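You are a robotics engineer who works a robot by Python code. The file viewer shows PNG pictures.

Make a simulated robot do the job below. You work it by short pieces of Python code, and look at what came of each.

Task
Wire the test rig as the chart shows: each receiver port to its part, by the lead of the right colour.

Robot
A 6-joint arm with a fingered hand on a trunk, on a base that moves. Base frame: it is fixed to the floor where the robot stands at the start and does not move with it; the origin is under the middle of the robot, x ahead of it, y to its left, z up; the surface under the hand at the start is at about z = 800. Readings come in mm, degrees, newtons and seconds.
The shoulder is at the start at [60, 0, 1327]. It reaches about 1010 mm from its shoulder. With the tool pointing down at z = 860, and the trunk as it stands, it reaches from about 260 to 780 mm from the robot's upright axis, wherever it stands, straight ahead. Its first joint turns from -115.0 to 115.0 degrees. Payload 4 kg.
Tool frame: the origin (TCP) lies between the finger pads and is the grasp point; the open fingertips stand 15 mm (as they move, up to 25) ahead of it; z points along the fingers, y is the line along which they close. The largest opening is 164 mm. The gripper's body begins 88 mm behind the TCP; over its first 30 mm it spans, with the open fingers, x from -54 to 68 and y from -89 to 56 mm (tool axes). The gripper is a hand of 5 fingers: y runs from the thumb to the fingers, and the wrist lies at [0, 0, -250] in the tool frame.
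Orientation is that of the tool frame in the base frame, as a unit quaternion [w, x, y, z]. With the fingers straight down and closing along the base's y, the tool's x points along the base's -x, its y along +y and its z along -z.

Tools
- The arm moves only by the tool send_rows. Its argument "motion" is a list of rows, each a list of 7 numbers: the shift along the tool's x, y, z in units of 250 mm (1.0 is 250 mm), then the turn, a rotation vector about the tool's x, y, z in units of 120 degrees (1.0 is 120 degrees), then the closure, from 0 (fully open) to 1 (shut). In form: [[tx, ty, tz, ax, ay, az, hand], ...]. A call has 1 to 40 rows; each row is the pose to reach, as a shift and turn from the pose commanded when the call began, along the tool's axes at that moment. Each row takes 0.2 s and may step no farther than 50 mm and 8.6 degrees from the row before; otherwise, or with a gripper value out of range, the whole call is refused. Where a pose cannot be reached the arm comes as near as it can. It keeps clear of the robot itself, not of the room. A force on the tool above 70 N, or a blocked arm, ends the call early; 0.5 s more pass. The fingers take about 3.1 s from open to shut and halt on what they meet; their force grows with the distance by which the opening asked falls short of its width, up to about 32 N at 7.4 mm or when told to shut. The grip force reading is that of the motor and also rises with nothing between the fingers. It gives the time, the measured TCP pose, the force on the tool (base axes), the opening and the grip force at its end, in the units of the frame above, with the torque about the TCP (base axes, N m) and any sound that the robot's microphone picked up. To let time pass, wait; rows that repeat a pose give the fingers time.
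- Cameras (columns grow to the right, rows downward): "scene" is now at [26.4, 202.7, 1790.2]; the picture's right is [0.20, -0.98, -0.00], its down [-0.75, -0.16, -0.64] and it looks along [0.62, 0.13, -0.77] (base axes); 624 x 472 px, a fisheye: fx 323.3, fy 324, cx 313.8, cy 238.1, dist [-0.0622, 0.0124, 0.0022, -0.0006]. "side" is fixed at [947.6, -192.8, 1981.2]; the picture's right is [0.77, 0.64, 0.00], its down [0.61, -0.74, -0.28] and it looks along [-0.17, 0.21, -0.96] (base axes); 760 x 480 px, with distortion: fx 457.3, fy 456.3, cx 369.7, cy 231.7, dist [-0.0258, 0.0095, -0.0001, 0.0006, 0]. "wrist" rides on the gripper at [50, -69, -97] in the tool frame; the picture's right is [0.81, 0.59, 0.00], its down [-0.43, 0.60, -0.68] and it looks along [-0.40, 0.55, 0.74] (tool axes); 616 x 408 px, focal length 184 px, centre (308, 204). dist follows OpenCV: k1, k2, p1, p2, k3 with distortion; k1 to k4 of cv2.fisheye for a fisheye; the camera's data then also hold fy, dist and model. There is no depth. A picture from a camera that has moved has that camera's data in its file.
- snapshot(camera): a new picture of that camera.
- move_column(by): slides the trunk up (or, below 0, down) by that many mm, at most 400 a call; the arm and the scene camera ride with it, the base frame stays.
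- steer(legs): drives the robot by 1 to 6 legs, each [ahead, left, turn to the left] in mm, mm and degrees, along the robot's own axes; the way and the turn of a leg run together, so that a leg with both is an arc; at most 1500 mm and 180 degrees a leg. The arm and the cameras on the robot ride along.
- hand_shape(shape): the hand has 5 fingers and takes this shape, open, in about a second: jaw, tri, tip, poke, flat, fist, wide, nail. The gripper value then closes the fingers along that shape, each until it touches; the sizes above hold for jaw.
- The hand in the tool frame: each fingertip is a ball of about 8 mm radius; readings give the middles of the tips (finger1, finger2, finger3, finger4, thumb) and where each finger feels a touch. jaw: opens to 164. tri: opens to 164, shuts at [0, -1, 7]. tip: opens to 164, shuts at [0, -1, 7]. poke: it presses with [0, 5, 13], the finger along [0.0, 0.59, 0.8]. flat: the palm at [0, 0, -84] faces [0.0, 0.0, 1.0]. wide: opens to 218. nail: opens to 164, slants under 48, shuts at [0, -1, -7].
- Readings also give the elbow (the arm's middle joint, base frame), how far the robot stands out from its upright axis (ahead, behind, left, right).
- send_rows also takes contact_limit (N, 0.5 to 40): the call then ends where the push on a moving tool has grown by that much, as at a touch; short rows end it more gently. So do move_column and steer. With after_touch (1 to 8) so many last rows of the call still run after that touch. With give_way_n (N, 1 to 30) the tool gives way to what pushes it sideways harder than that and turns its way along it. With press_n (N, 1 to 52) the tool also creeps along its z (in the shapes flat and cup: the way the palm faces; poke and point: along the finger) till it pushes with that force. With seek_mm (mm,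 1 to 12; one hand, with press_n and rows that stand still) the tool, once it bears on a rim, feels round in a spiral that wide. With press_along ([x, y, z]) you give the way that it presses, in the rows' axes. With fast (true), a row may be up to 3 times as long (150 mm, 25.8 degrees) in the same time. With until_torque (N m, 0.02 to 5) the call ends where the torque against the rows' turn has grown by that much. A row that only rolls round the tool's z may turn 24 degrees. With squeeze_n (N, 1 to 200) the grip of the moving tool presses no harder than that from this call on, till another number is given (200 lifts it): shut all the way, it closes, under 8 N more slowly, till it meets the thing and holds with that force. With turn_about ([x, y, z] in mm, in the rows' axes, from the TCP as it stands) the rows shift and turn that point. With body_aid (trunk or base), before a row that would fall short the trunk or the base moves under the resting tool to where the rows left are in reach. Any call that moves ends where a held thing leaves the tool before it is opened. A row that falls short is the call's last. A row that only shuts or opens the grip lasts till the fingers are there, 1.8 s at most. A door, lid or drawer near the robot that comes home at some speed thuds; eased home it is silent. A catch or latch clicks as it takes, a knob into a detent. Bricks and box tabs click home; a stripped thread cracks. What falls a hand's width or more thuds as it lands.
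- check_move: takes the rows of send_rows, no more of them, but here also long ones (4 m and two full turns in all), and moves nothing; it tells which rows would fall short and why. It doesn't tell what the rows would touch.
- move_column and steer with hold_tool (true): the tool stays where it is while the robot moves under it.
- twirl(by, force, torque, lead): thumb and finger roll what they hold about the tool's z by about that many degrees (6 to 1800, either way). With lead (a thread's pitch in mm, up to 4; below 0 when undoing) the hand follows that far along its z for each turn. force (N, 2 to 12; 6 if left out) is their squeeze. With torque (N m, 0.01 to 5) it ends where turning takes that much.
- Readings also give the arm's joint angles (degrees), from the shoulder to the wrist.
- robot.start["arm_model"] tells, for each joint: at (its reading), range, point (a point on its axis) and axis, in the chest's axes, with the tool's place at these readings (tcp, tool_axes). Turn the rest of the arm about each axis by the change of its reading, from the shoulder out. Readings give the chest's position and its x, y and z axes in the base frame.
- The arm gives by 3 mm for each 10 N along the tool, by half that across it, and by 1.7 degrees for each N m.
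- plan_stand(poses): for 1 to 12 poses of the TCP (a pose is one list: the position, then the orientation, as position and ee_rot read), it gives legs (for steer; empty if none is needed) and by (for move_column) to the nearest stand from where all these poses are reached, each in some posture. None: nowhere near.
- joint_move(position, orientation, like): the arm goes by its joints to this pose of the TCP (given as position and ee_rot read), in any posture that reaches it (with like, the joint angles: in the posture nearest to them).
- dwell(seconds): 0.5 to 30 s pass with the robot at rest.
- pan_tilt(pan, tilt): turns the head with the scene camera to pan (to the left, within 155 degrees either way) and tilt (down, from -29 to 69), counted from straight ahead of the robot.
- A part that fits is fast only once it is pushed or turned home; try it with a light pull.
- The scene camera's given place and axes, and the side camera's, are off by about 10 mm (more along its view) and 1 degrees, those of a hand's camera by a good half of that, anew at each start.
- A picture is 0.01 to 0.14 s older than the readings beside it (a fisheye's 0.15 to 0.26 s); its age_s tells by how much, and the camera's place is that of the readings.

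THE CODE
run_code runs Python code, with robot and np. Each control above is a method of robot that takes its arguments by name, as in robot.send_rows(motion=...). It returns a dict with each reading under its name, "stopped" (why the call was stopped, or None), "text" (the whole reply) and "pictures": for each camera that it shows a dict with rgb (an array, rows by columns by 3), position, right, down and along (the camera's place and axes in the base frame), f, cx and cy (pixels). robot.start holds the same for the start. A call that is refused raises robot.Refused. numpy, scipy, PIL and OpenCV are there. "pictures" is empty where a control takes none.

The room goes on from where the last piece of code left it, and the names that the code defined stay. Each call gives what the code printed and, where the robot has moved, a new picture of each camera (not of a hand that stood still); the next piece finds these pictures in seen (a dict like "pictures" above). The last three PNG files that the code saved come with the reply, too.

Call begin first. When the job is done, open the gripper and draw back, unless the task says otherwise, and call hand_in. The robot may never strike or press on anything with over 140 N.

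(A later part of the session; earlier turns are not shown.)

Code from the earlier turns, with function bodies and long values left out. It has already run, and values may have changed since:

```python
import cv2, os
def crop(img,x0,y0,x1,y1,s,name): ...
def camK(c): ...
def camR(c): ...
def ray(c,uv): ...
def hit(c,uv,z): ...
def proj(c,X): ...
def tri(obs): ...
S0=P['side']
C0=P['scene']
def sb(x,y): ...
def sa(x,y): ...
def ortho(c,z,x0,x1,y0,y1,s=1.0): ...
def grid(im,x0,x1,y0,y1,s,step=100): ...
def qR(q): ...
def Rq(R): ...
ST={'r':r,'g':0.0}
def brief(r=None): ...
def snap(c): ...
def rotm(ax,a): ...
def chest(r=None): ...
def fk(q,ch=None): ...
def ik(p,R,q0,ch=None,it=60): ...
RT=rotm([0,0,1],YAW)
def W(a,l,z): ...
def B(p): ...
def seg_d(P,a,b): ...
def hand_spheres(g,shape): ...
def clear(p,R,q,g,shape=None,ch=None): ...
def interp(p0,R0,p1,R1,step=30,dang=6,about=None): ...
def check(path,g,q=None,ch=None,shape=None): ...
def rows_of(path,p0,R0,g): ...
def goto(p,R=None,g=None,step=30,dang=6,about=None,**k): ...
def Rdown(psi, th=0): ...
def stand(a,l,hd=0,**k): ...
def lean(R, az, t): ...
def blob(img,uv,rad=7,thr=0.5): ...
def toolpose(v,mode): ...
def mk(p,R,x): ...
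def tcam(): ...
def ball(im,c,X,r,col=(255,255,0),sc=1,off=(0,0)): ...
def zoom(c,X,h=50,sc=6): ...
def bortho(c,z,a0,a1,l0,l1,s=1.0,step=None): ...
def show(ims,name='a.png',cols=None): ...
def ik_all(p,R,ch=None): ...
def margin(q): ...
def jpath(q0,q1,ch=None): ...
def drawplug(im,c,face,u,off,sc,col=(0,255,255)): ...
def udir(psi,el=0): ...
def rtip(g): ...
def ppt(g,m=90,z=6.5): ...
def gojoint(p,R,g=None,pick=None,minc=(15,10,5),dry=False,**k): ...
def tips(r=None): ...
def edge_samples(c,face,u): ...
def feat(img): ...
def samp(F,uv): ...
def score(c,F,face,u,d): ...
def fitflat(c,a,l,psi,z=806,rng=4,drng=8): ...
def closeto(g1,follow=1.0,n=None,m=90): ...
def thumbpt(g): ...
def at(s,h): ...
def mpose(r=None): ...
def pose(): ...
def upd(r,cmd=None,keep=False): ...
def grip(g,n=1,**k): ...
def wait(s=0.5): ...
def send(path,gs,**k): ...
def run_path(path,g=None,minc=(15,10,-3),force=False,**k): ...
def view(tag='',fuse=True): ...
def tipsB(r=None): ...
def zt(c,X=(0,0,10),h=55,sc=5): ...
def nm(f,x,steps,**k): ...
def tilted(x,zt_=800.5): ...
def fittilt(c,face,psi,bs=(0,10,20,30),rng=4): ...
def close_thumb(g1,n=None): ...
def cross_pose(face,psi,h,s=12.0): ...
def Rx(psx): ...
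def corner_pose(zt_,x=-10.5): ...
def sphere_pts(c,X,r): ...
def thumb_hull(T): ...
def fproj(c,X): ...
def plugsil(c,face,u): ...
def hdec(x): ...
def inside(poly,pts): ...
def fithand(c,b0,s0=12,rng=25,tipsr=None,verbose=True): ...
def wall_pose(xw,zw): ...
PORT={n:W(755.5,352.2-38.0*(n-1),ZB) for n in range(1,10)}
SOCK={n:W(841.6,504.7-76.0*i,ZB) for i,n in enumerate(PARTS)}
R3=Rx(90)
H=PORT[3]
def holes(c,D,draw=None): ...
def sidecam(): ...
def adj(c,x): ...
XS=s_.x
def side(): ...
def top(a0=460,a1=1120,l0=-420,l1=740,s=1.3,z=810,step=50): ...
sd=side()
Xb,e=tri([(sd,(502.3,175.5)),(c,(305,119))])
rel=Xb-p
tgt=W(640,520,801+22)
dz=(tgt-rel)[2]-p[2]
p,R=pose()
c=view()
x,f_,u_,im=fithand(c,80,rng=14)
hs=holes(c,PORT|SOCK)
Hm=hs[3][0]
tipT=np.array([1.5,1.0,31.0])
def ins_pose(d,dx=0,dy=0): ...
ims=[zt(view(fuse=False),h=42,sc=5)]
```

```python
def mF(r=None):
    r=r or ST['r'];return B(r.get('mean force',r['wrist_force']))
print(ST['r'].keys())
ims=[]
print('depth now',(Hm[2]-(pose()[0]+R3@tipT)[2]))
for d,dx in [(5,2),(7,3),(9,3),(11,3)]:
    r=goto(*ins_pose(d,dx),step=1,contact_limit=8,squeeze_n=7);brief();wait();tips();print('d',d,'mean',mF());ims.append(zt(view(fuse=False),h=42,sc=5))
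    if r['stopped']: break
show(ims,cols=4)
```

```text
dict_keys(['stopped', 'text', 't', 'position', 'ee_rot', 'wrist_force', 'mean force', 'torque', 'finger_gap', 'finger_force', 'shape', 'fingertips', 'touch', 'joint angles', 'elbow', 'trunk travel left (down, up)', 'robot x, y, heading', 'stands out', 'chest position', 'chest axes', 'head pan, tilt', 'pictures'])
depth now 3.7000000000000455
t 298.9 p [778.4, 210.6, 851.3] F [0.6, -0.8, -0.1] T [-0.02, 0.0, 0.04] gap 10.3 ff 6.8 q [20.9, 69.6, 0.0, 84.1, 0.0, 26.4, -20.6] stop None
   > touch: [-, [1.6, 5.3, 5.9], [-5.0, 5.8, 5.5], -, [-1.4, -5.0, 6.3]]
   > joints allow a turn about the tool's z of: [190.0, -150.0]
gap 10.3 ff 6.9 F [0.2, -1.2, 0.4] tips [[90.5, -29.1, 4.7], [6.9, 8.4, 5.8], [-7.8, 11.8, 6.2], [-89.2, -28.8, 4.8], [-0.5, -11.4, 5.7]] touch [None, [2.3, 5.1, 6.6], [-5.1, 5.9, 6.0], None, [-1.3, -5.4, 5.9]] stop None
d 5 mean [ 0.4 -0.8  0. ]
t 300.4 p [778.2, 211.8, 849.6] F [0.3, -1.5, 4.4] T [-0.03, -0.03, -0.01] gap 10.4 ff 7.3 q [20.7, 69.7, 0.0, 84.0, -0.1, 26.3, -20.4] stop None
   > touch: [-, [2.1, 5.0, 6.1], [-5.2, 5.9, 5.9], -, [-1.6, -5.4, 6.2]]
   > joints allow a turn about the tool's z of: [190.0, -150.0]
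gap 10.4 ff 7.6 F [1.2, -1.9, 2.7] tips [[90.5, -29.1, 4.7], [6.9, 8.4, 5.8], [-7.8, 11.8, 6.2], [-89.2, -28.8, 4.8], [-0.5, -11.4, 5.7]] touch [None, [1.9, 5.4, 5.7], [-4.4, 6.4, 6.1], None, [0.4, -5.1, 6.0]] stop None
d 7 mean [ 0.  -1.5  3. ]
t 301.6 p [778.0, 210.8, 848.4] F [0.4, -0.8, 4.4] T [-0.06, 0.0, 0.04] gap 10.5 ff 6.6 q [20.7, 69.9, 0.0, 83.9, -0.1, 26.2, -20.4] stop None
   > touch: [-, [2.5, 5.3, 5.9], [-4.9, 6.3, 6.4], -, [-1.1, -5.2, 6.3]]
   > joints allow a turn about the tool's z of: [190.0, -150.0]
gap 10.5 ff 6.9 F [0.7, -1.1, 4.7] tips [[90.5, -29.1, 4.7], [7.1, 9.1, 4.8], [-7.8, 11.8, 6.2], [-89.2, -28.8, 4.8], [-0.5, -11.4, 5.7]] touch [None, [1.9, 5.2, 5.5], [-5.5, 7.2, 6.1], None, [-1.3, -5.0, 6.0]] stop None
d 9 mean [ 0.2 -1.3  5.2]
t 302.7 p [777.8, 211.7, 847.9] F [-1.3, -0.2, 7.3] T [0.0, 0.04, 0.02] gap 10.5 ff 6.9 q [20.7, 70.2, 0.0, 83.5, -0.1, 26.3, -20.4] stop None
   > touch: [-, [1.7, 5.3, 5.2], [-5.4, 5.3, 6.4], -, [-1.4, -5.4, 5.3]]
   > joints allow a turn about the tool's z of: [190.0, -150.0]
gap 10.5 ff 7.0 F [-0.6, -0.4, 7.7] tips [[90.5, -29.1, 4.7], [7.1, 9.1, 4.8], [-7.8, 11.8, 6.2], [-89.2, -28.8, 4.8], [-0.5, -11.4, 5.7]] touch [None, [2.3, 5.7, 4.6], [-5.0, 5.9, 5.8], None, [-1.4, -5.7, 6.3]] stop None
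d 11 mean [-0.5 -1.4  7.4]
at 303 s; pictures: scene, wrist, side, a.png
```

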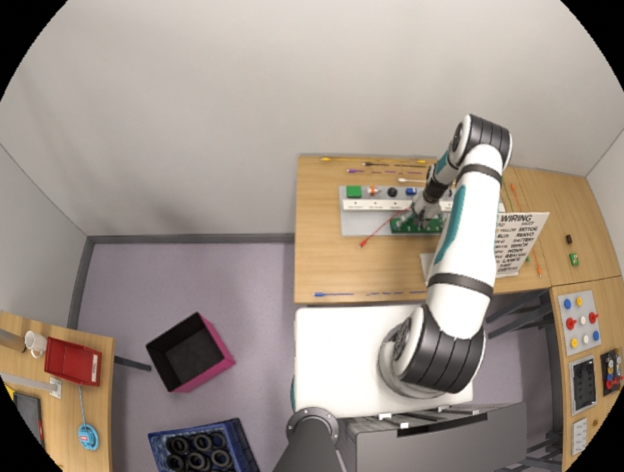

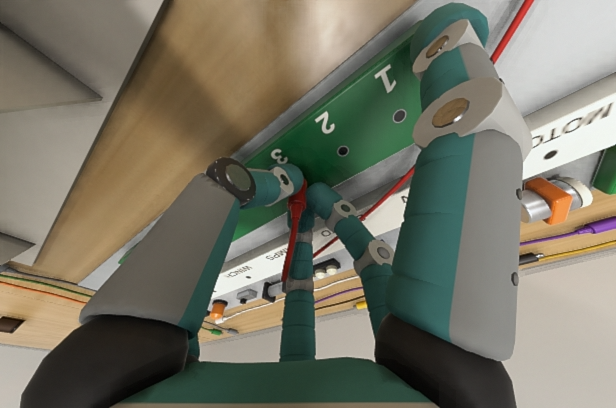

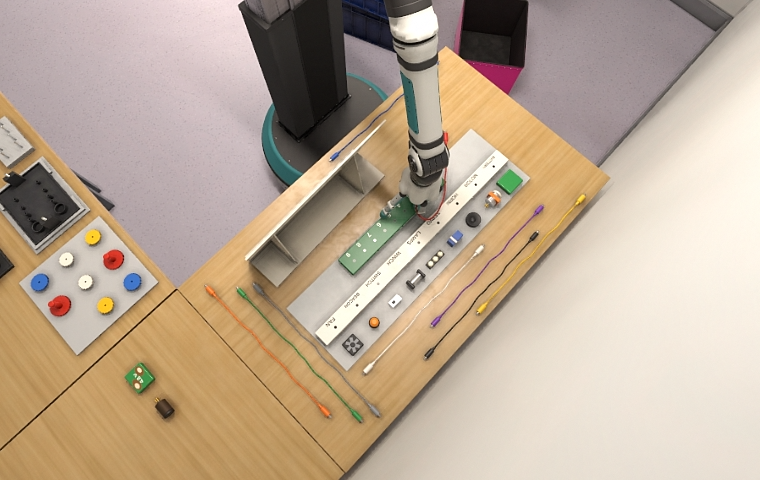

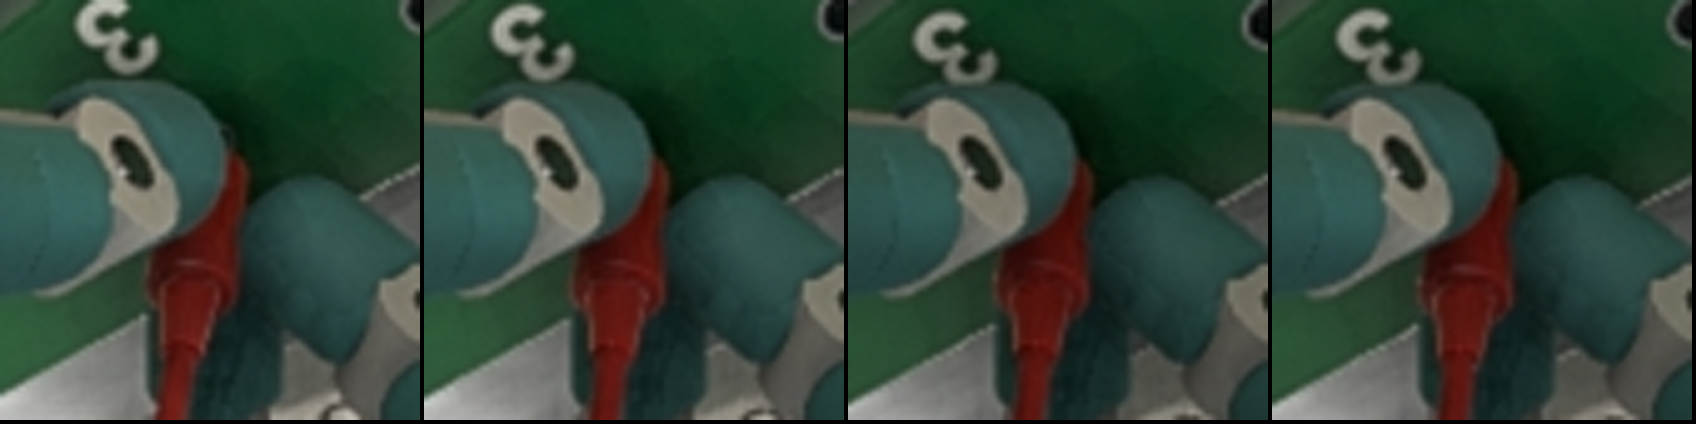

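```python
ims=[]
grip(1.0,3,squeeze_n=16);tips()
for d,dx in [(12,1.5),(14,1.5),(16,1.5),(18,1.5)]:
    r=goto(*ins_pose(d,dx),step=1,contact_limit=12);brief();wait();tips();print('d',d,'mean',mF(),'z',ST['r']['position'][2]);ims.append(zt(view(fuse=False),h=42,sc=5))
    if r['stopped'] or mF()[2]>17 or 'click' in r['text']: break
show(ims,cols=4)
```

```text
gap 10.9 ff 16.0 F [-0.6, -0.2, 5.8] tips [[88.9, -28.9, 4.8], [6.3, 8.2, 4.8], [-7.8, 11.8, 6.2], [-89.3, -29.5, 5.4], [-0.7, -10.3, 5.3]] touch [None, [1.7, 5.4, 5.6], [-5.5, 6.8, 5.5], None, [-0.6, -4.5, 4.8]] stop None
t 305.0 p [778.3, 210.0, 846.4] F [-1.8, 2.0, 7.7] T [0.01, 0.0, 0.02] gap 11.3 ff 15.6 q [20.8, 70.4, 0.0, 83.3, 0.0, 26.4, -20.6] stop None
   > touch: [-, [1.5, 4.0, 4.6], [-4.8, 5.3, 4.9], -, [-0.9, -5.4, 5.4]]
   > joints allow a turn about the tool's z of: [190.0, -150.0]
gap 11.4 ff 16.4 F [-1.4, 1.3, 8.3] tips [[89.5, -29.2, 3.7], [6.3, 8.2, 4.8], [-7.3, 11.3, 6.2], [-89.3, -29.5, 5.4], [-0.7, -10.3, 5.3]] touch [None, [2.1, 4.1, 4.8], [-5.3, 6.1, 4.4], None, [-1.9, -4.7, 4.4]] stop None
d 12 mean [-1.8  1.8  8.3] z 846.4
t 306.2 p [777.0, 209.8, 846.3] F [-0.7, 1.9, 12.0] T [0.01, 0.02, 0.01] gap 11.6 ff 16.2 q [20.9, 70.5, 0.0, 83.2, 0.1, 26.3, -20.7] stop None
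   > touch: [-, [0.9, 3.3, 5.5], [-4.9, 5.4, 4.8], -, [-0.8, -4.5, 4.8]]
   > joints allow a turn about the tool's z of: [190.0, -150.0]
gap 11.6 ff 16.5 F [-1.1, 3.0, 10.5] tips [[89.5, -29.2, 3.7], [6.3, 8.2, 4.8], [-7.0, 10.1, 5.6], [-89.3, -29.5, 5.4], [-0.7, -10.3, 5.3]] touch [None, [2.0, 4.3, 4.8], [-5.9, 6.4, 5.5], None, [-1.8, -4.6, 5.6]] stop None
d 14 mean [-1.2  2.6 11.7] z 846.4
OFF by 7.4 0.1 0.0, -150.0]
trunk travel left (down, up): [-889.0, 101.0]
robot x, y, heading: [214.9, 456.6, -4.7]
stands out: [642.0, 338.0, 309.0, 321.0]
chest position: [212.9, 459.0, 1361.7]
chest axes: [[0.9966, -0.0825, -0.0006], [0.0825, 0.9966, -0.0007], [0.0007, 0.0006, 1.0]]
head pan, tilt: [-0.1, 62.0]
t 307.3 p [777.2, 209.6, 845.9] F [-1.5, 3.4, 16.5] T [0.02, 0.03, 0.01] gap 12.0 ff 16.3 q [20.9, 70.6, 0.0, 83.0, 0.1, 26.4, -20.7] stop None
   > touch: [-, [2.6, 4.6, 4.2], [-5.0, 6.0, 4.6], -, [-0.8, -5.5, 4.6]]
   > joints allow a turn about the tool's z of: [190.0, -150.0]
gap 12.0 ff 16.0 F [-0.4, 3.1, 15.7] tips [[89.5, -29.2, 3.7], [6.3, 8.2, 4.8], [-7.0, 10.1, 5.6], [-89.3, -29.5, 5.4], [-0.7, -10.3, 5.3]] touch [None, [1.9, 4.4, 4.9], [-5.2, 6.3, 4.9], None, [-0.4, -4.2, 5.2]] stop None
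d 16 mean [-1.6  2.2 16. ] z 845.9
OFF by 8.6 0.1 0.0, -150.0]
trunk travel left (down, up): [-889.0, 101.0]
robot x, y, heading: [214.9, 456.6, -4.7]
stands out: [642.0, 338.0, 309.0, 321.0]
chest position: [212.7, 458.9, 1361.7]
chest axes: [[0.9966, -0.0825, -0.0005], [0.0825, 0.9966, -0.0006], [0.0005, 0.0006, 1.0]]
head pan, tilt: [-0.1, 62.0]
t 308.4 p [778.2, 209.8, 845.0] F [-2.1, 2.6, 18.6] T [-0.01, 0.02, -0.01] gap 12.1 ff 15.8 q [20.8, 70.7, 0.0, 83.0, 0.0, 26.3, -20.6] stop None
   > touch: [-, [1.5, 4.3, 5.2], [-5.1, 5.7, 4.8], -, [-0.9, -5.6, 5.3]]
   > joints allow a turn about the tool's z of: [190.0, -150.0]
gap 12.1 ff 16.7 F [-2.0, 2.8, 18.6] tips [[89.5, -29.2, 3.7], [6.0, 7.2, 4.7], [-7.0, 10.1, 5.6], [-89.3, -29.5, 5.4], [-0.7, -10.3, 5.3]] touch [None, [2.6, 4.1, 4.8], [-4.5, 5.8, 5.8], None, [-2.0, -5.6, 5.4]] stop None
d 18 mean [-1.7  1.9 18.1] z 845.0
at 309 s; pictures: scene, wrist, side, a.png
```

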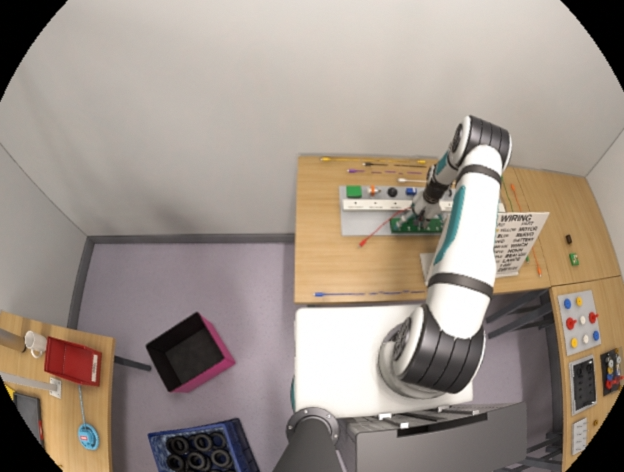

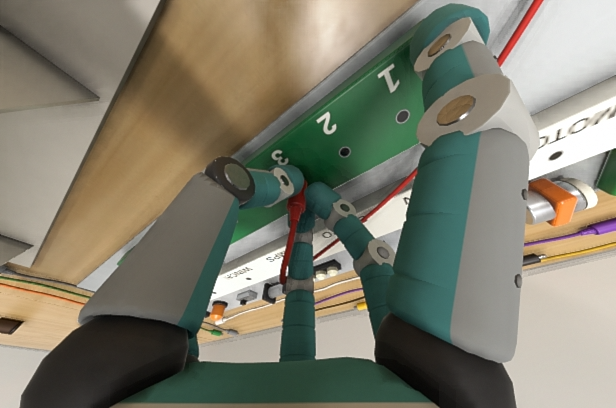

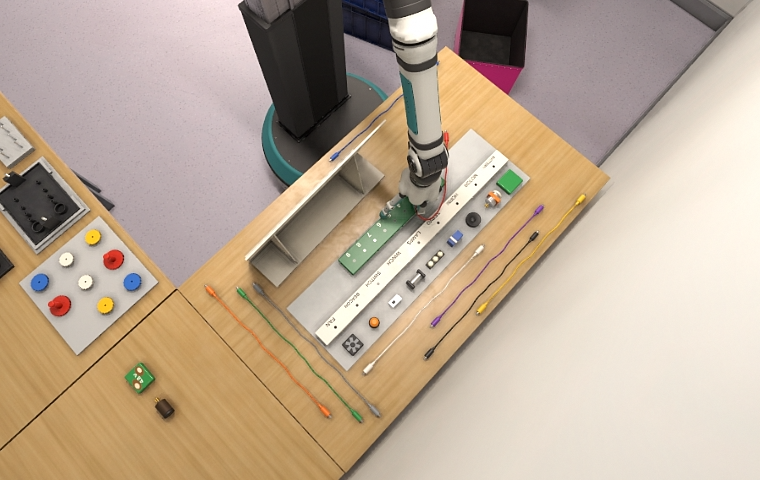

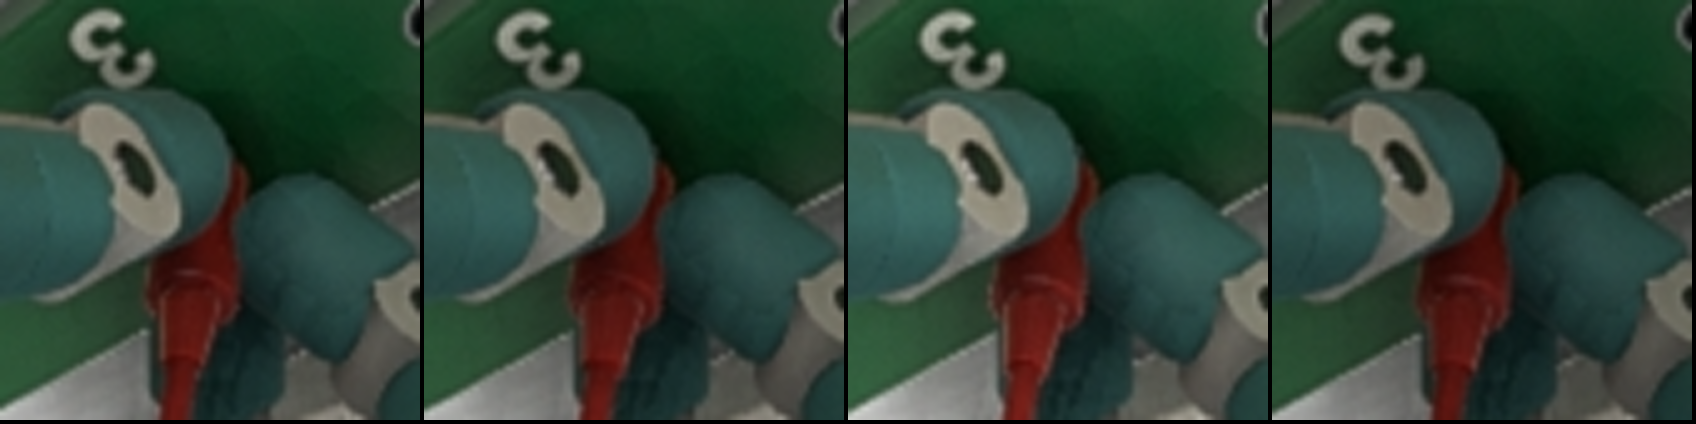

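```python
ims=[]
for d in (12,8,6,5,4,3,2):
    r=send(interp(*pose(),*ins_pose(d,2),step=1.5),1.0);wait();print('d',d,'mean',mF(),'z',ST['r']['position'][2],r['stopped'],[l for l in r['text'].split('\n') if 'sound' in l or 'click' in l]);c=view(fuse=False);ims.append(zt(c,h=42,sc=4))
    if mF()[2]<-2.0: break
x,f_,u_,im=fithand(c,88,rng=7);print(B(c['p']+c['R']@f_));ims.append(im)
show(ims,cols=4)
```

```text
d 12 mean [-0.3 -0.1  5.6] z 846.2 None []
d 8 mean [ 0.4 -0.7 -0.1] z 848.7 None []
d 6 mean [ 0.3  1.5 -4.9] z 848.4 None []
fit [(0.342, array([80.1, -7.1,  3. , 13.5,  2.4])), (0.32, array([94.5, -2.1,  3.9, 12.7,  2. ])), (0.319, array([79.9, -5.8,  3.2, 13.1,  2.8]))] tip [ 1.  -1.8 30. ]
[755.1 276.8 828.1]
at 313 s; pictures: scene, wrist, side, a.png
```

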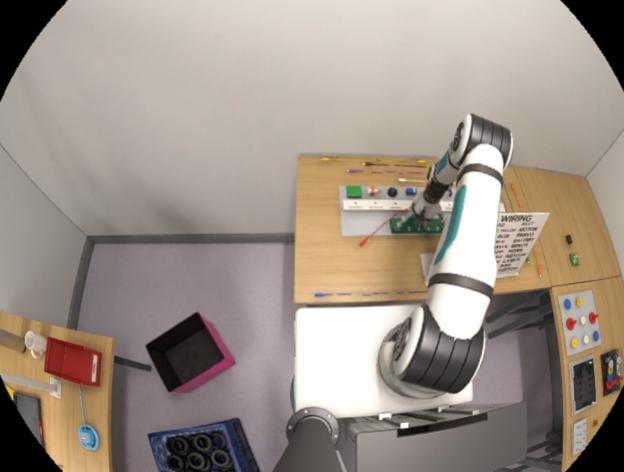

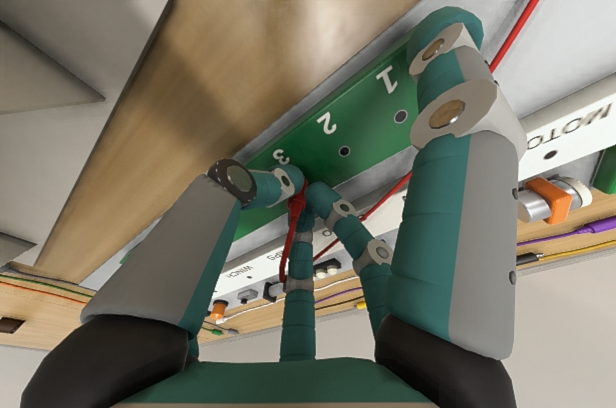

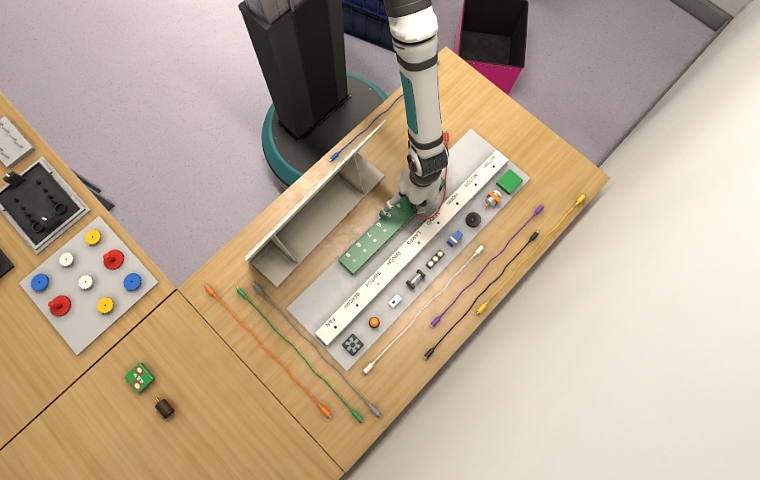

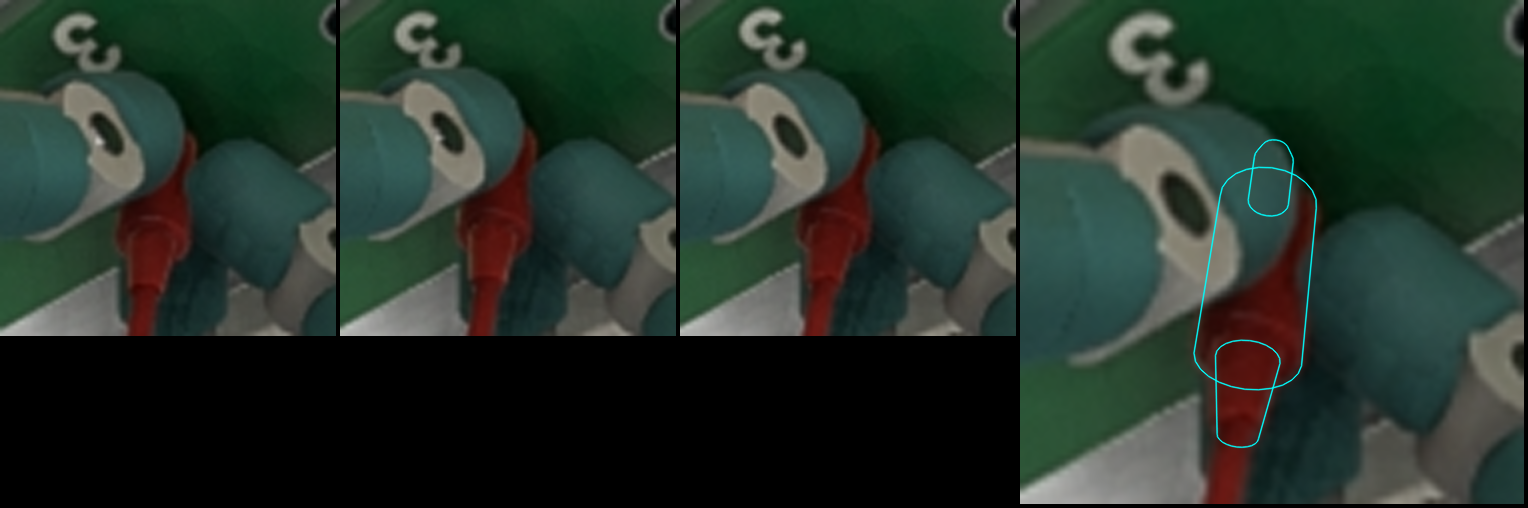

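```python
send(interp(*pose(),*ins_pose(8,2),step=1.5),1.0)
grip(0.6,4,squeeze_n=200);tips()
p,R=pose();goto(p+[0,0,20],R,step=6);wait();c1=view()
goto(p+W(35,-25,45),R,step=10);wait();c2=view()
ims=[]
for c in (c1,c2):
    im,off=zoom(c,H+[0,0,15],40,8);ims.append(im.copy());drawplug(im,c,H+W(0.7,0.7,0),np.array([0,0,-1.]),off,8);ims.append(im)
show(ims,cols=2)
```

```text
gap 67.1 ff 0.1 F [0.2, 0.4, -0.6] tips [[112.6, -36.9, -9.8], [24.0, 32.7, 6.4], [-23.4, 34.1, 6.2], [-112.7, -35.8, -10.2], [-0.4, -41.2, 6.0]] touch None stop None
at 320 s; pictures: scene, wrist, side, a.png
```

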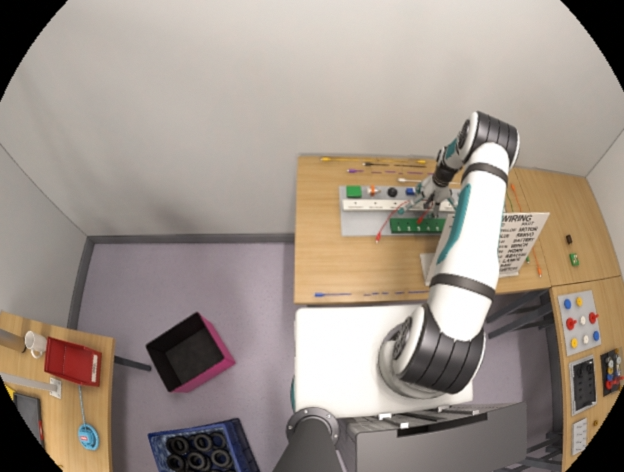

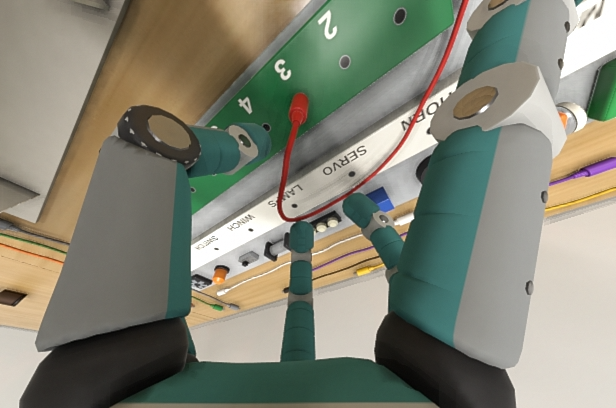

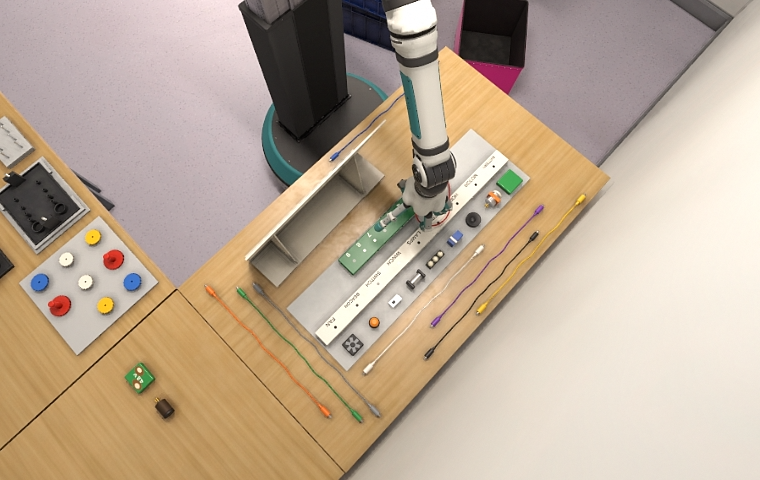

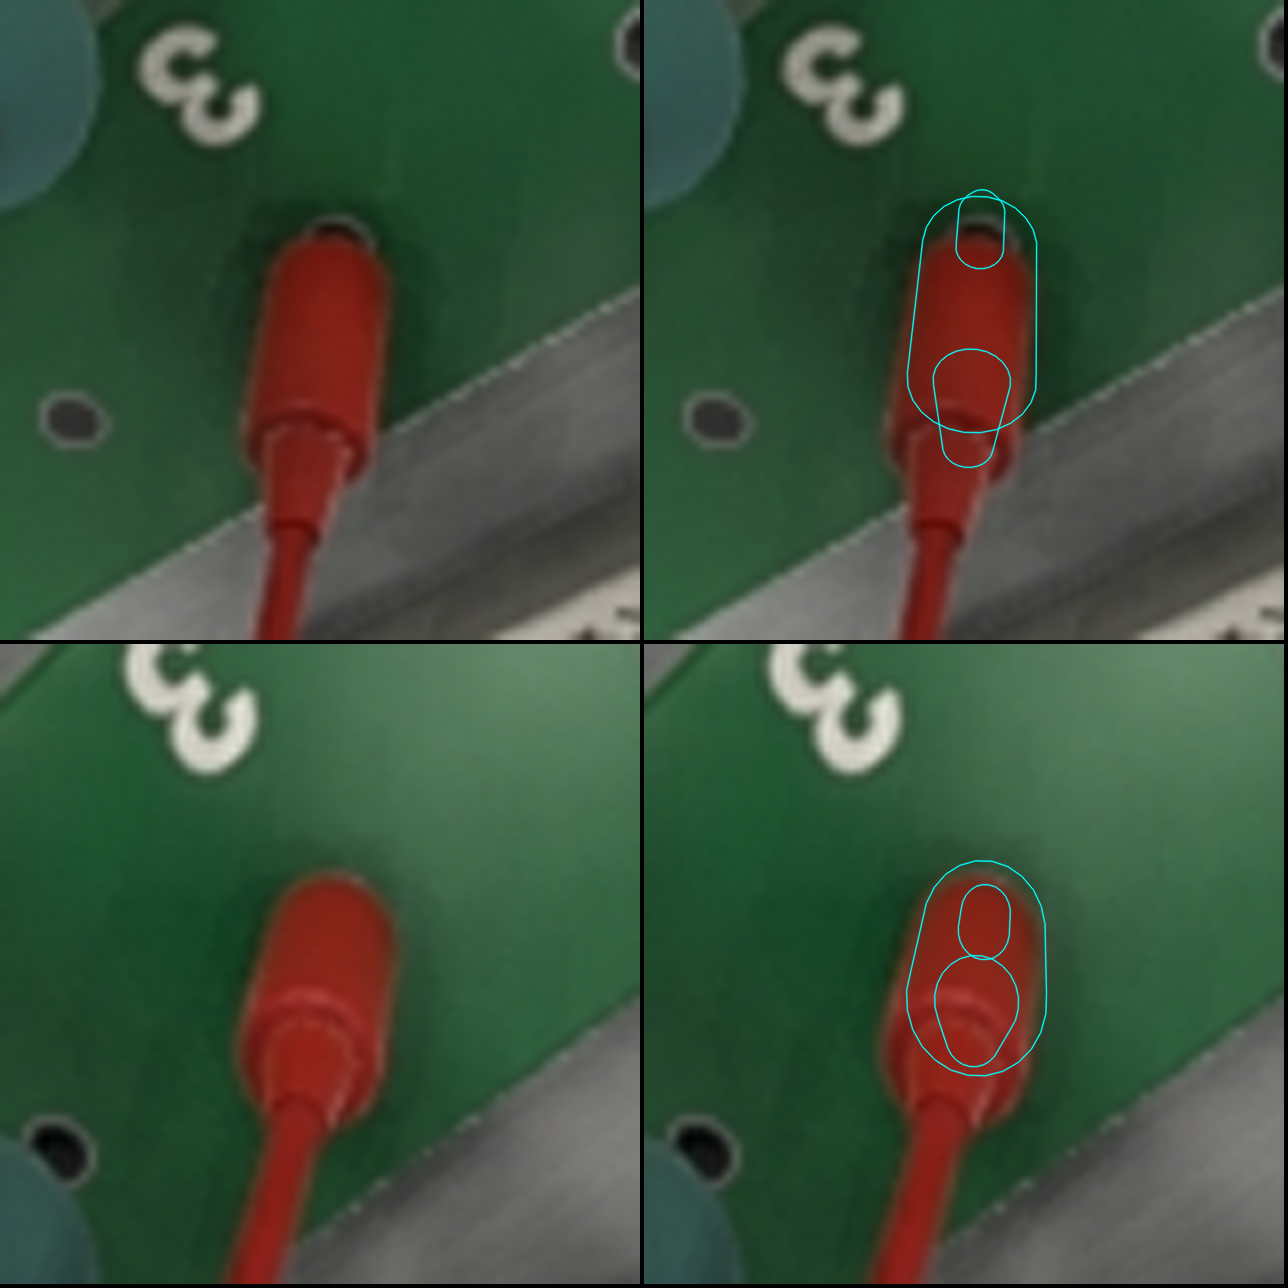

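```python
def fitstand(cs,Hh,verbose=True,x0=None):
    Fs=[feat(c['rgb']) for c in cs];Fb=[cv2.GaussianBlur(F,(0,0),1.0) for F in Fs]
    def dec(x):
        up=RT@np.array([np.tan(np.radians(x[1])),np.tan(np.radians(x[2])),1]);up/=np.linalg.norm(up)
        return Hh+W(x[3],x[4],0)+up*x[0],-up
    def cost(x,FF,d):
        face,uu=dec(x);t=0
        for c,F in zip(cs,FF):
            pt,nn,w=edge_samples(c,face,uu);S=plugsil(c,face,uu);vis=np.ones(len(w),bool);vis[60:80]=False
            vis[80:]&=~inside(S[0].astype(float),pt[80:]+d*nn[80:]);vis[:60]&=~inside(S[2].astype(float),pt[:60]+d*nn[:60])
            a=samp(F,pt-d*nn);b=samp(F,pt+d*nn);ref=np.median(a[:60],0)
            e=0.5*(np.linalg.norm(a-b,axis=1)+np.linalg.norm(b-ref,axis=1)-np.linalg.norm(a-ref,axis=1));w=np.where(vis,1.,0)
            t+=(np.minimum(e,0.6)*w).sum()/w.sum()
        return -t/len(cs)+0.01*(x[3]**2+x[4]**2)
    G=[(g,i,j,0,0) for g in (0,2,4,6) for i in (-8,0,8) for j in (-8,0,8)];G.sort(key=lambda x:cost(x,Fb,1.6));out=[]
    for x in G[:2]:
        x,fv=nm(lambda x:cost(x,Fb,1.5),np.array(x,float),[1,3,3,.5,.5]);x,fv=nm(lambda x:cost(x,Fs,1.0),x,[1,2,2,.4,.4]);out.append((fv,x))
    out.sort(key=lambda t:t[0]);x=out[0][1];face,uu=dec(x)
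    if verbose: print('stand fit gap,tilt a,tilt l,da,dl',[(round(-float(a),3),b) for a,b in out])
    ims=[]
    for c in cs:
        im,off=zoom(c,Hh+[0,0,15],36,6);drawplug(im,c,face,uu,off,6);ims.append(im)
    return x,face,uu,ims
def regist(c,skip=(),thr=0.7):
    D=PORT|SOCK;hs=holes(c,{k:v for k,v in D.items() if k not in skip})
    ds=[(X-D[n],s_/np.linalg.norm(X-c['position'])**2) for n,(X,s_) in hs.items() if s_>thr]
    if not ds: return np.zeros(3),0
    d=np.array([a for a,b in ds]);w=np.array([b for a,b in ds]);med=np.median(d,0);ok=np.linalg.norm(d-med,axis=1)<2
    if not ok.any(): ok[:]=True
    return (d[ok]*w[ok,None]).sum(0)/w[ok].sum(),int(ok.sum())
def regview(c,skip=()):
    d,n=regist(c,skip);c=dict(c);c['position']=c['position']-d;c['p']=c['p']-d;c['reg']=(B(d)[:2],n);return c
r1,r2=regview(c1,[3]),regview(c2,[3]);print(r1['reg'],r2['reg'])
x,pf,pu,ims=fitstand([r1,r2],H);show(ims)
```

```text
(array([0.8, 0.9]), 1) (array([-0.5,  1.3]), 3)
stand fit gap,tilt a,tilt l,da,dl [(0.561, array([  4.2,   7.4, -10.3,   0.2,  -0.5])), (0.561, array([  4.2,   7.5, -10.4,   0.2,  -0.4]))]
at 320 s; pictures: a.png
```

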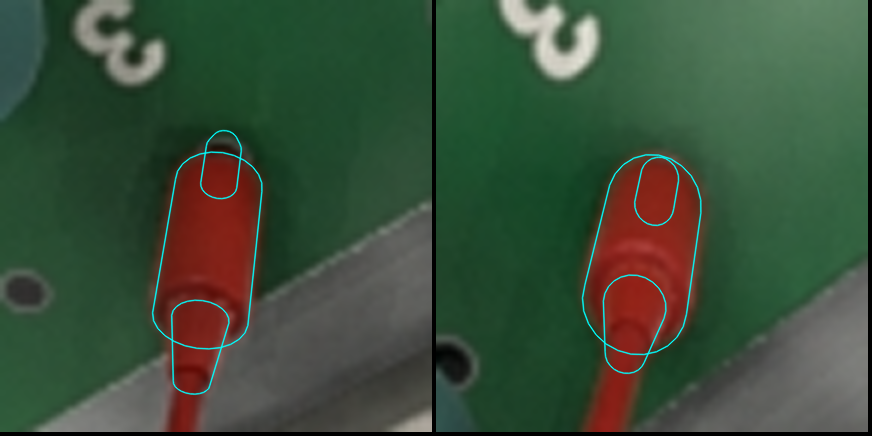

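```python
ST['cmd']=(r2['p'],r2['R'])
G0=pf-pu*15;print(B(G0))
GT=np.array([0,0.5,6.2])
goto(G0+[0,0,28]-R3@GT,R3,step=8);goto(G0-R3@GT,R3,g=0.75,step=5);wait();ims=[zt(view(fuse=False),h=42,sc=4)]
grip(1.0,4,squeeze_n=5);wait();tips();print(mF());ims.append(zt(view(fuse=False),h=42,sc=4))
Gv=H+[0,0,G0[2]-H[2]]
for f in (0.5,1.0,1.4):
    send(interp(*pose(),G0+(Gv-G0)*f-R3@GT,R3,step=1),1.0);wait();print(f,'mean',mF(),ST['r']['fingertips'][1:3],ST['r']['fingertips'][4],ST['r']['torque']);ims.append(zt(view(fuse=False),h=42,sc=4))
show(ims)
```

```text
[758.1 272.3 842.2]
gap 5.3 ff 4.8 F [-0.5, -0.6, 0.5] tips [[102.2, -32.5, -1.7], [7.6, 9.3, 6.6], [-5.0, 6.8, 7.4], [-102.9, -32.2, -0.7], [-0.1, -15.7, 7.4]] touch [None, [4.6, 4.3, 8.7], [-1.0, 3.1, 8.1], None, [0.4, -9.6, 7.0]] stop None
[-1.1 -0.5  0.4]
0.5 mean [ 0.4 -1.6  0.4] [[7.6, 9.3, 6.6], [-5.0, 6.8, 7.4]] [-0.5, -14.4, 6.5] [-0.04, 0.0, 0.0]
1.0 mean [ 2.  -3.4 -0.3] [[6.3, 8.9, 6.9], [-6.1, 6.4, 8.0]] [-0.5, -14.4, 6.5] [-0.07, -0.04, 0.05]
1.4 mean [ 3.1 -3.7  0.7] [[6.3, 8.9, 6.9], [-5.3, 8.5, 7.5]] [-0.5, -14.4, 6.5] [-0.04, -0.05, 0.02]
at 334 s; pictures: scene, wrist, side, a.png
```

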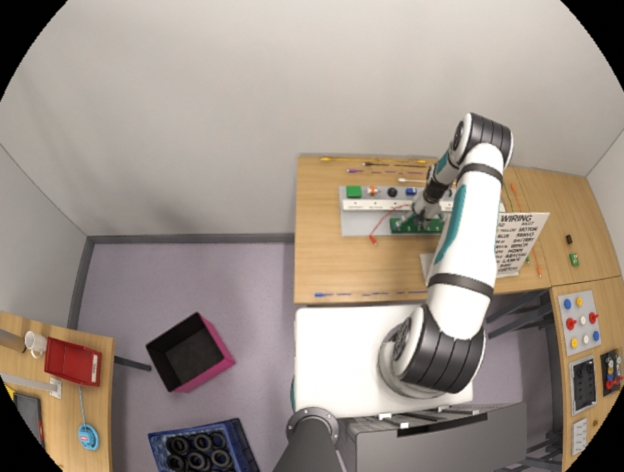

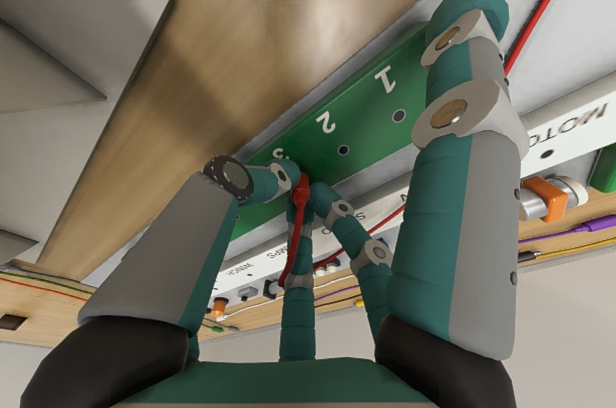

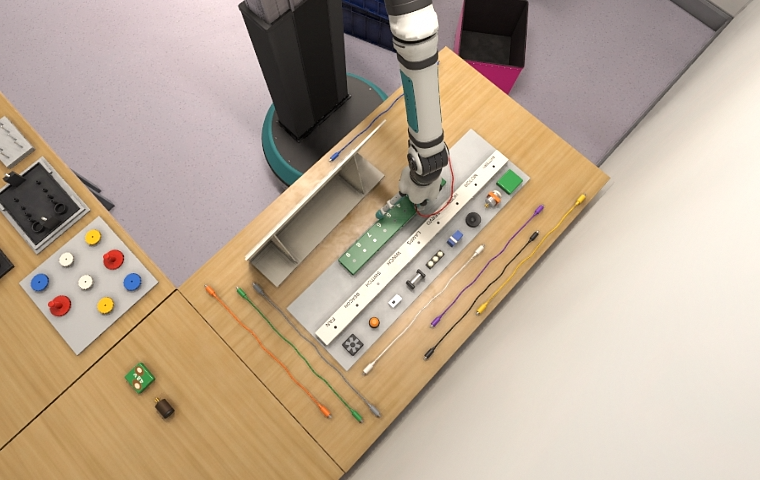

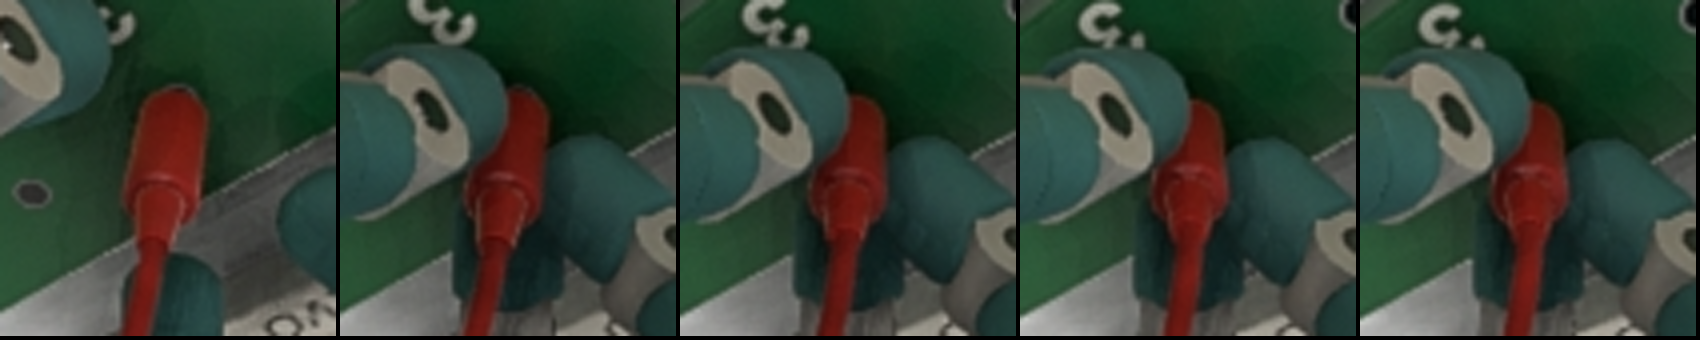

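```python
Pv=G0+(Gv-G0)*1.1-R3@GT
send(interp(*pose(),Pv,R3,step=1),1.0,squeeze_n=14);wait();print(mF(),ST['r']['position'][2])
for d in (2,4,6,8,10):
    r=send(interp(*pose(),Pv-[0,0,d],R3,step=1),1.0);wait();print(d,'mean',mF(),ST['r']['position'][2],r['stopped'],[l for l in r['text'].split('\n') if 'sound' in l or 'click' in l])
    if mF()[2]>15: break
send(interp(*pose(),Pv-[0,0,d-5],R3,step=1.5),1.0);wait();print(mF())
grip(0.6,4,squeeze_n=200);upd(ST['r']);p,R=pose();goto(p+[0,0,16],R,step=6);wait();c1=view()
goto(p+W(35,-25,42),R,step=10);wait();c2=view()
r1,r2=regview(c1,[3]),regview(c2,[3]);print(r1['reg'],r2['reg'])
x,pf,pu,ims=fitstand([r1,r2],H);show(ims)
```

```text
[ 2.8 -2.9  0.7] 850.0
2 mean [ 2.4 -2.3  5.3] 849.9 None []
4 mean [ 2.6 -1.9  8.3] 849.5 None []
6 mean [ 2.5 -2.1 10.1] 849.1 None []
8 mean [ 1.7 -2.7 12.2] 848.1 None []
10 mean [ 1.9 -3.9 10. ] 844.8 None []
[ 3.9 -4.3  1.8]
(array([ 2.1, -0.1]), 2) (array([0.1, 1.2]), 3)
stand fit gap,tilt a,tilt l,da,dl [(0.54, array([-0.3,  9.5, -9.4,  0.3, -0.5])), (0.54, array([-0.1,  9.4, -9.3,  0.2, -0.4]))]
at 349 s; pictures: scene, wrist, side, a.png
```

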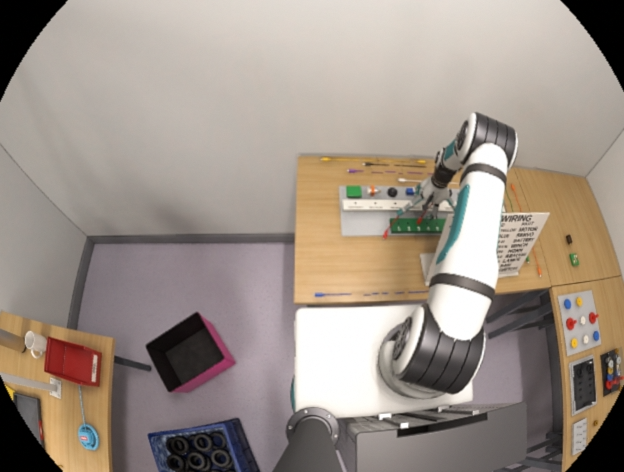

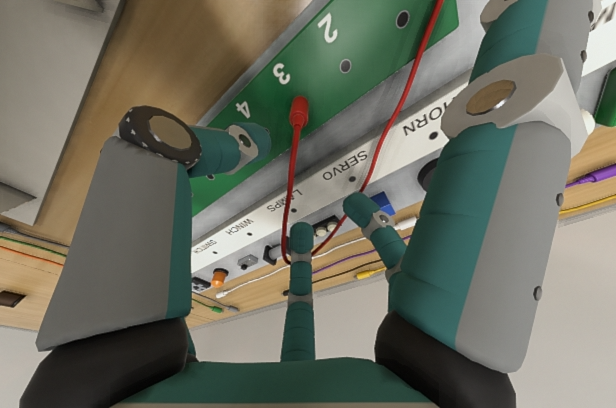

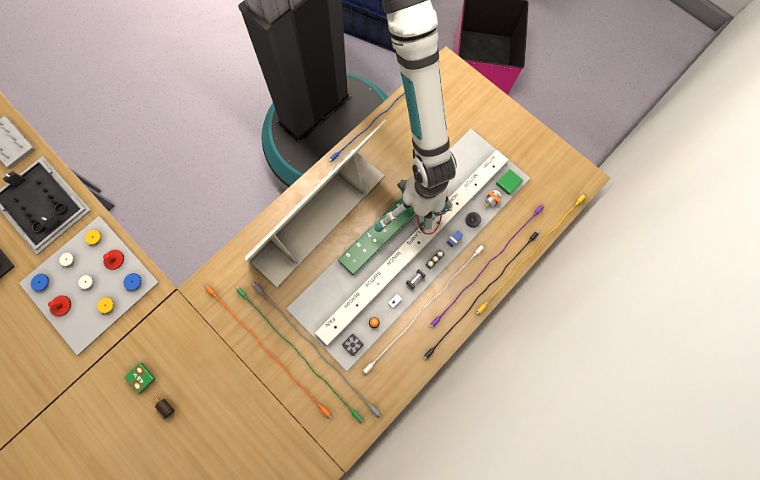

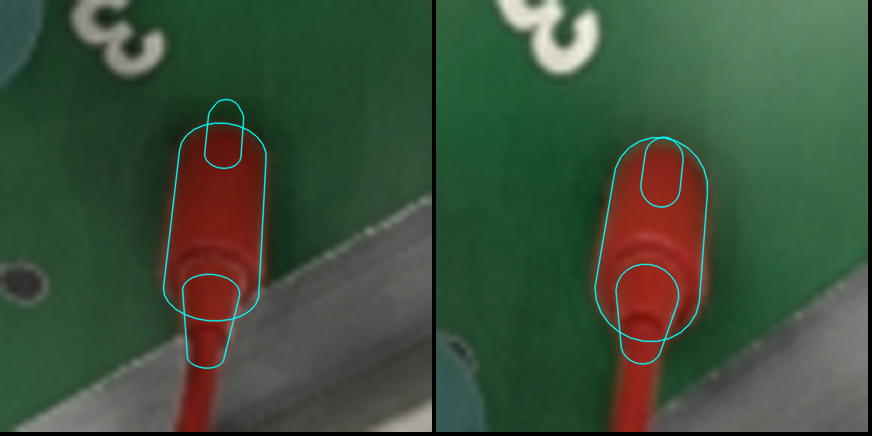

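```python
p,R=pose();goto(p+[0,0,70],R,step=12)
ex=[]
for psx,d in [(180,(-25,-5,85)),(215,(-5,-25,85)),(150,(-20,25,85))]:
    goto(H+W(0,0,130),Rx(psx));goto(H+W(*d),Rx(psx),step=12);wait();ex.append(regview(view(),[3]));print(ex[-1]['reg'])
goto(H+W(0,0,140),Rx(150))
x,pf,pu,ims=fitstand([r1,r2]+ex,H);show(ims,cols=3)
```

```text
Traceback (most recent call last):
  File "code49", line 5, in <module>
    goto(H+W(0,0,130),Rx(psx));goto(H+W(*d),Rx(psx),step=12);wait();ex.append(regview(view(),[3]));print(ex[-1]['reg'])
                               ~~~~^^^^^^^^^^^^^^^^^^^^^^^^^
  File "code7", line 85, in goto
    r=run_path(interp(p0,R0,np.array(p,float),R,step,dang,about),g,**k)
  File "code23", line 27, in run_path
    raise RuntimeError(f'path not ok: clear {m} err {e:.4f} jump {j:.0f} q {q}')
RuntimeError: path not ok: clear [  4.3 229.3  93.5] err 0.0000 jump 2 q [  22.4   59.9    0.    94.1    0.1   26.  -112.2]
at 357 s; pictures: scene, wrist, side
```

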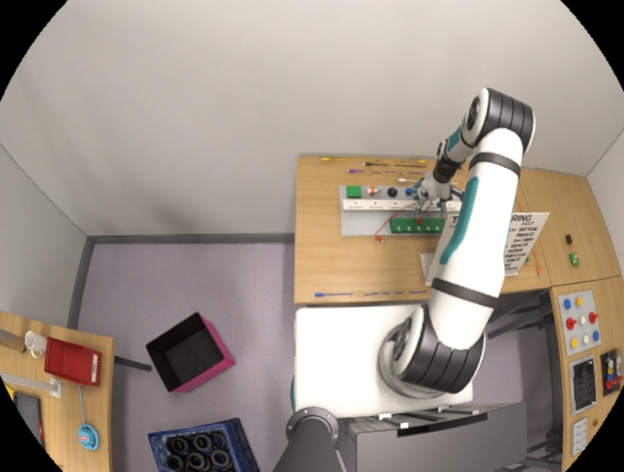

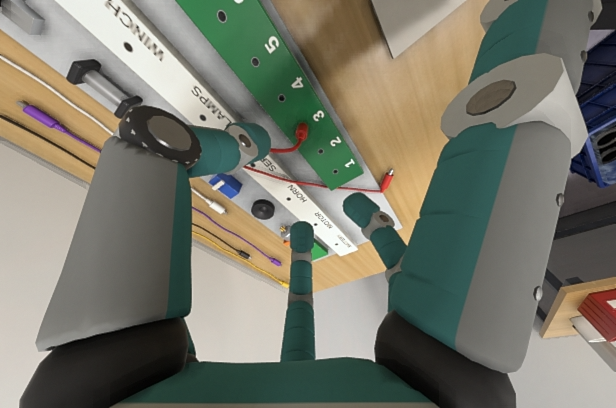

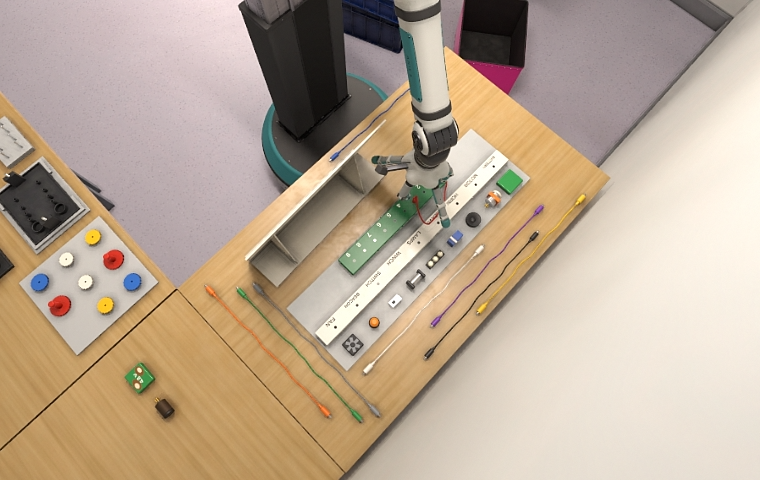

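```python
wait();ex=[regview(view(),[3])]
goto(H+W(10,50,110),Rx(180),step=12);wait();ex.append(regview(view(),[3]))
goto(H+W(30,70,130),Rx(180));goto(H+W(30,70,130),Rx(230));goto(H+W(0,45,100),Rx(230),step=12);wait();ex.append(regview(view(),[3]))
print([e['reg'] for e in ex])
x,pf,pu,ims=fitstand([r1,r2]+ex,H);show(ims,cols=3)
S1=adj(S0,XS)
print('chart TL',B(tri([(S1,sb(587,270)),(C0,sa(555,260))])[0]),B(hit(S1,sb(587,270),1090)),'TR',B(tri([(S1,sb(167,685)),(C0,sa(1090,362))])[0]),B(hit(S1,sb(167,685),1090)))
print('base',B(hit(S1,sb(584,436),806)),B(hit(S1,sb(265,768),806)))
```

```text
[(array([0.8, 0.1]), 4), (array([-0.6,  0. ]), 4), (array([-0.5,  0.4]), 2)]
stand fit gap,tilt a,tilt l,da,dl [(0.486, array([ 2.7,  1.1, -1.8,  0.1, -0. ])), (0.486, array([ 2.8,  1.1, -1.9,  0.1,  0. ]))]
chart TL [ 632.6  283.  1097.3] [ 629.4  281.1 1090. ] TR [ 651.5 -132.6 1104.3] [ 644.9 -136.8 1090. ]
base [642.  280.5 806. ] [ 660.4 -134.2  806. ]
at 364 s; pictures: scene, wrist, side, a.png
```

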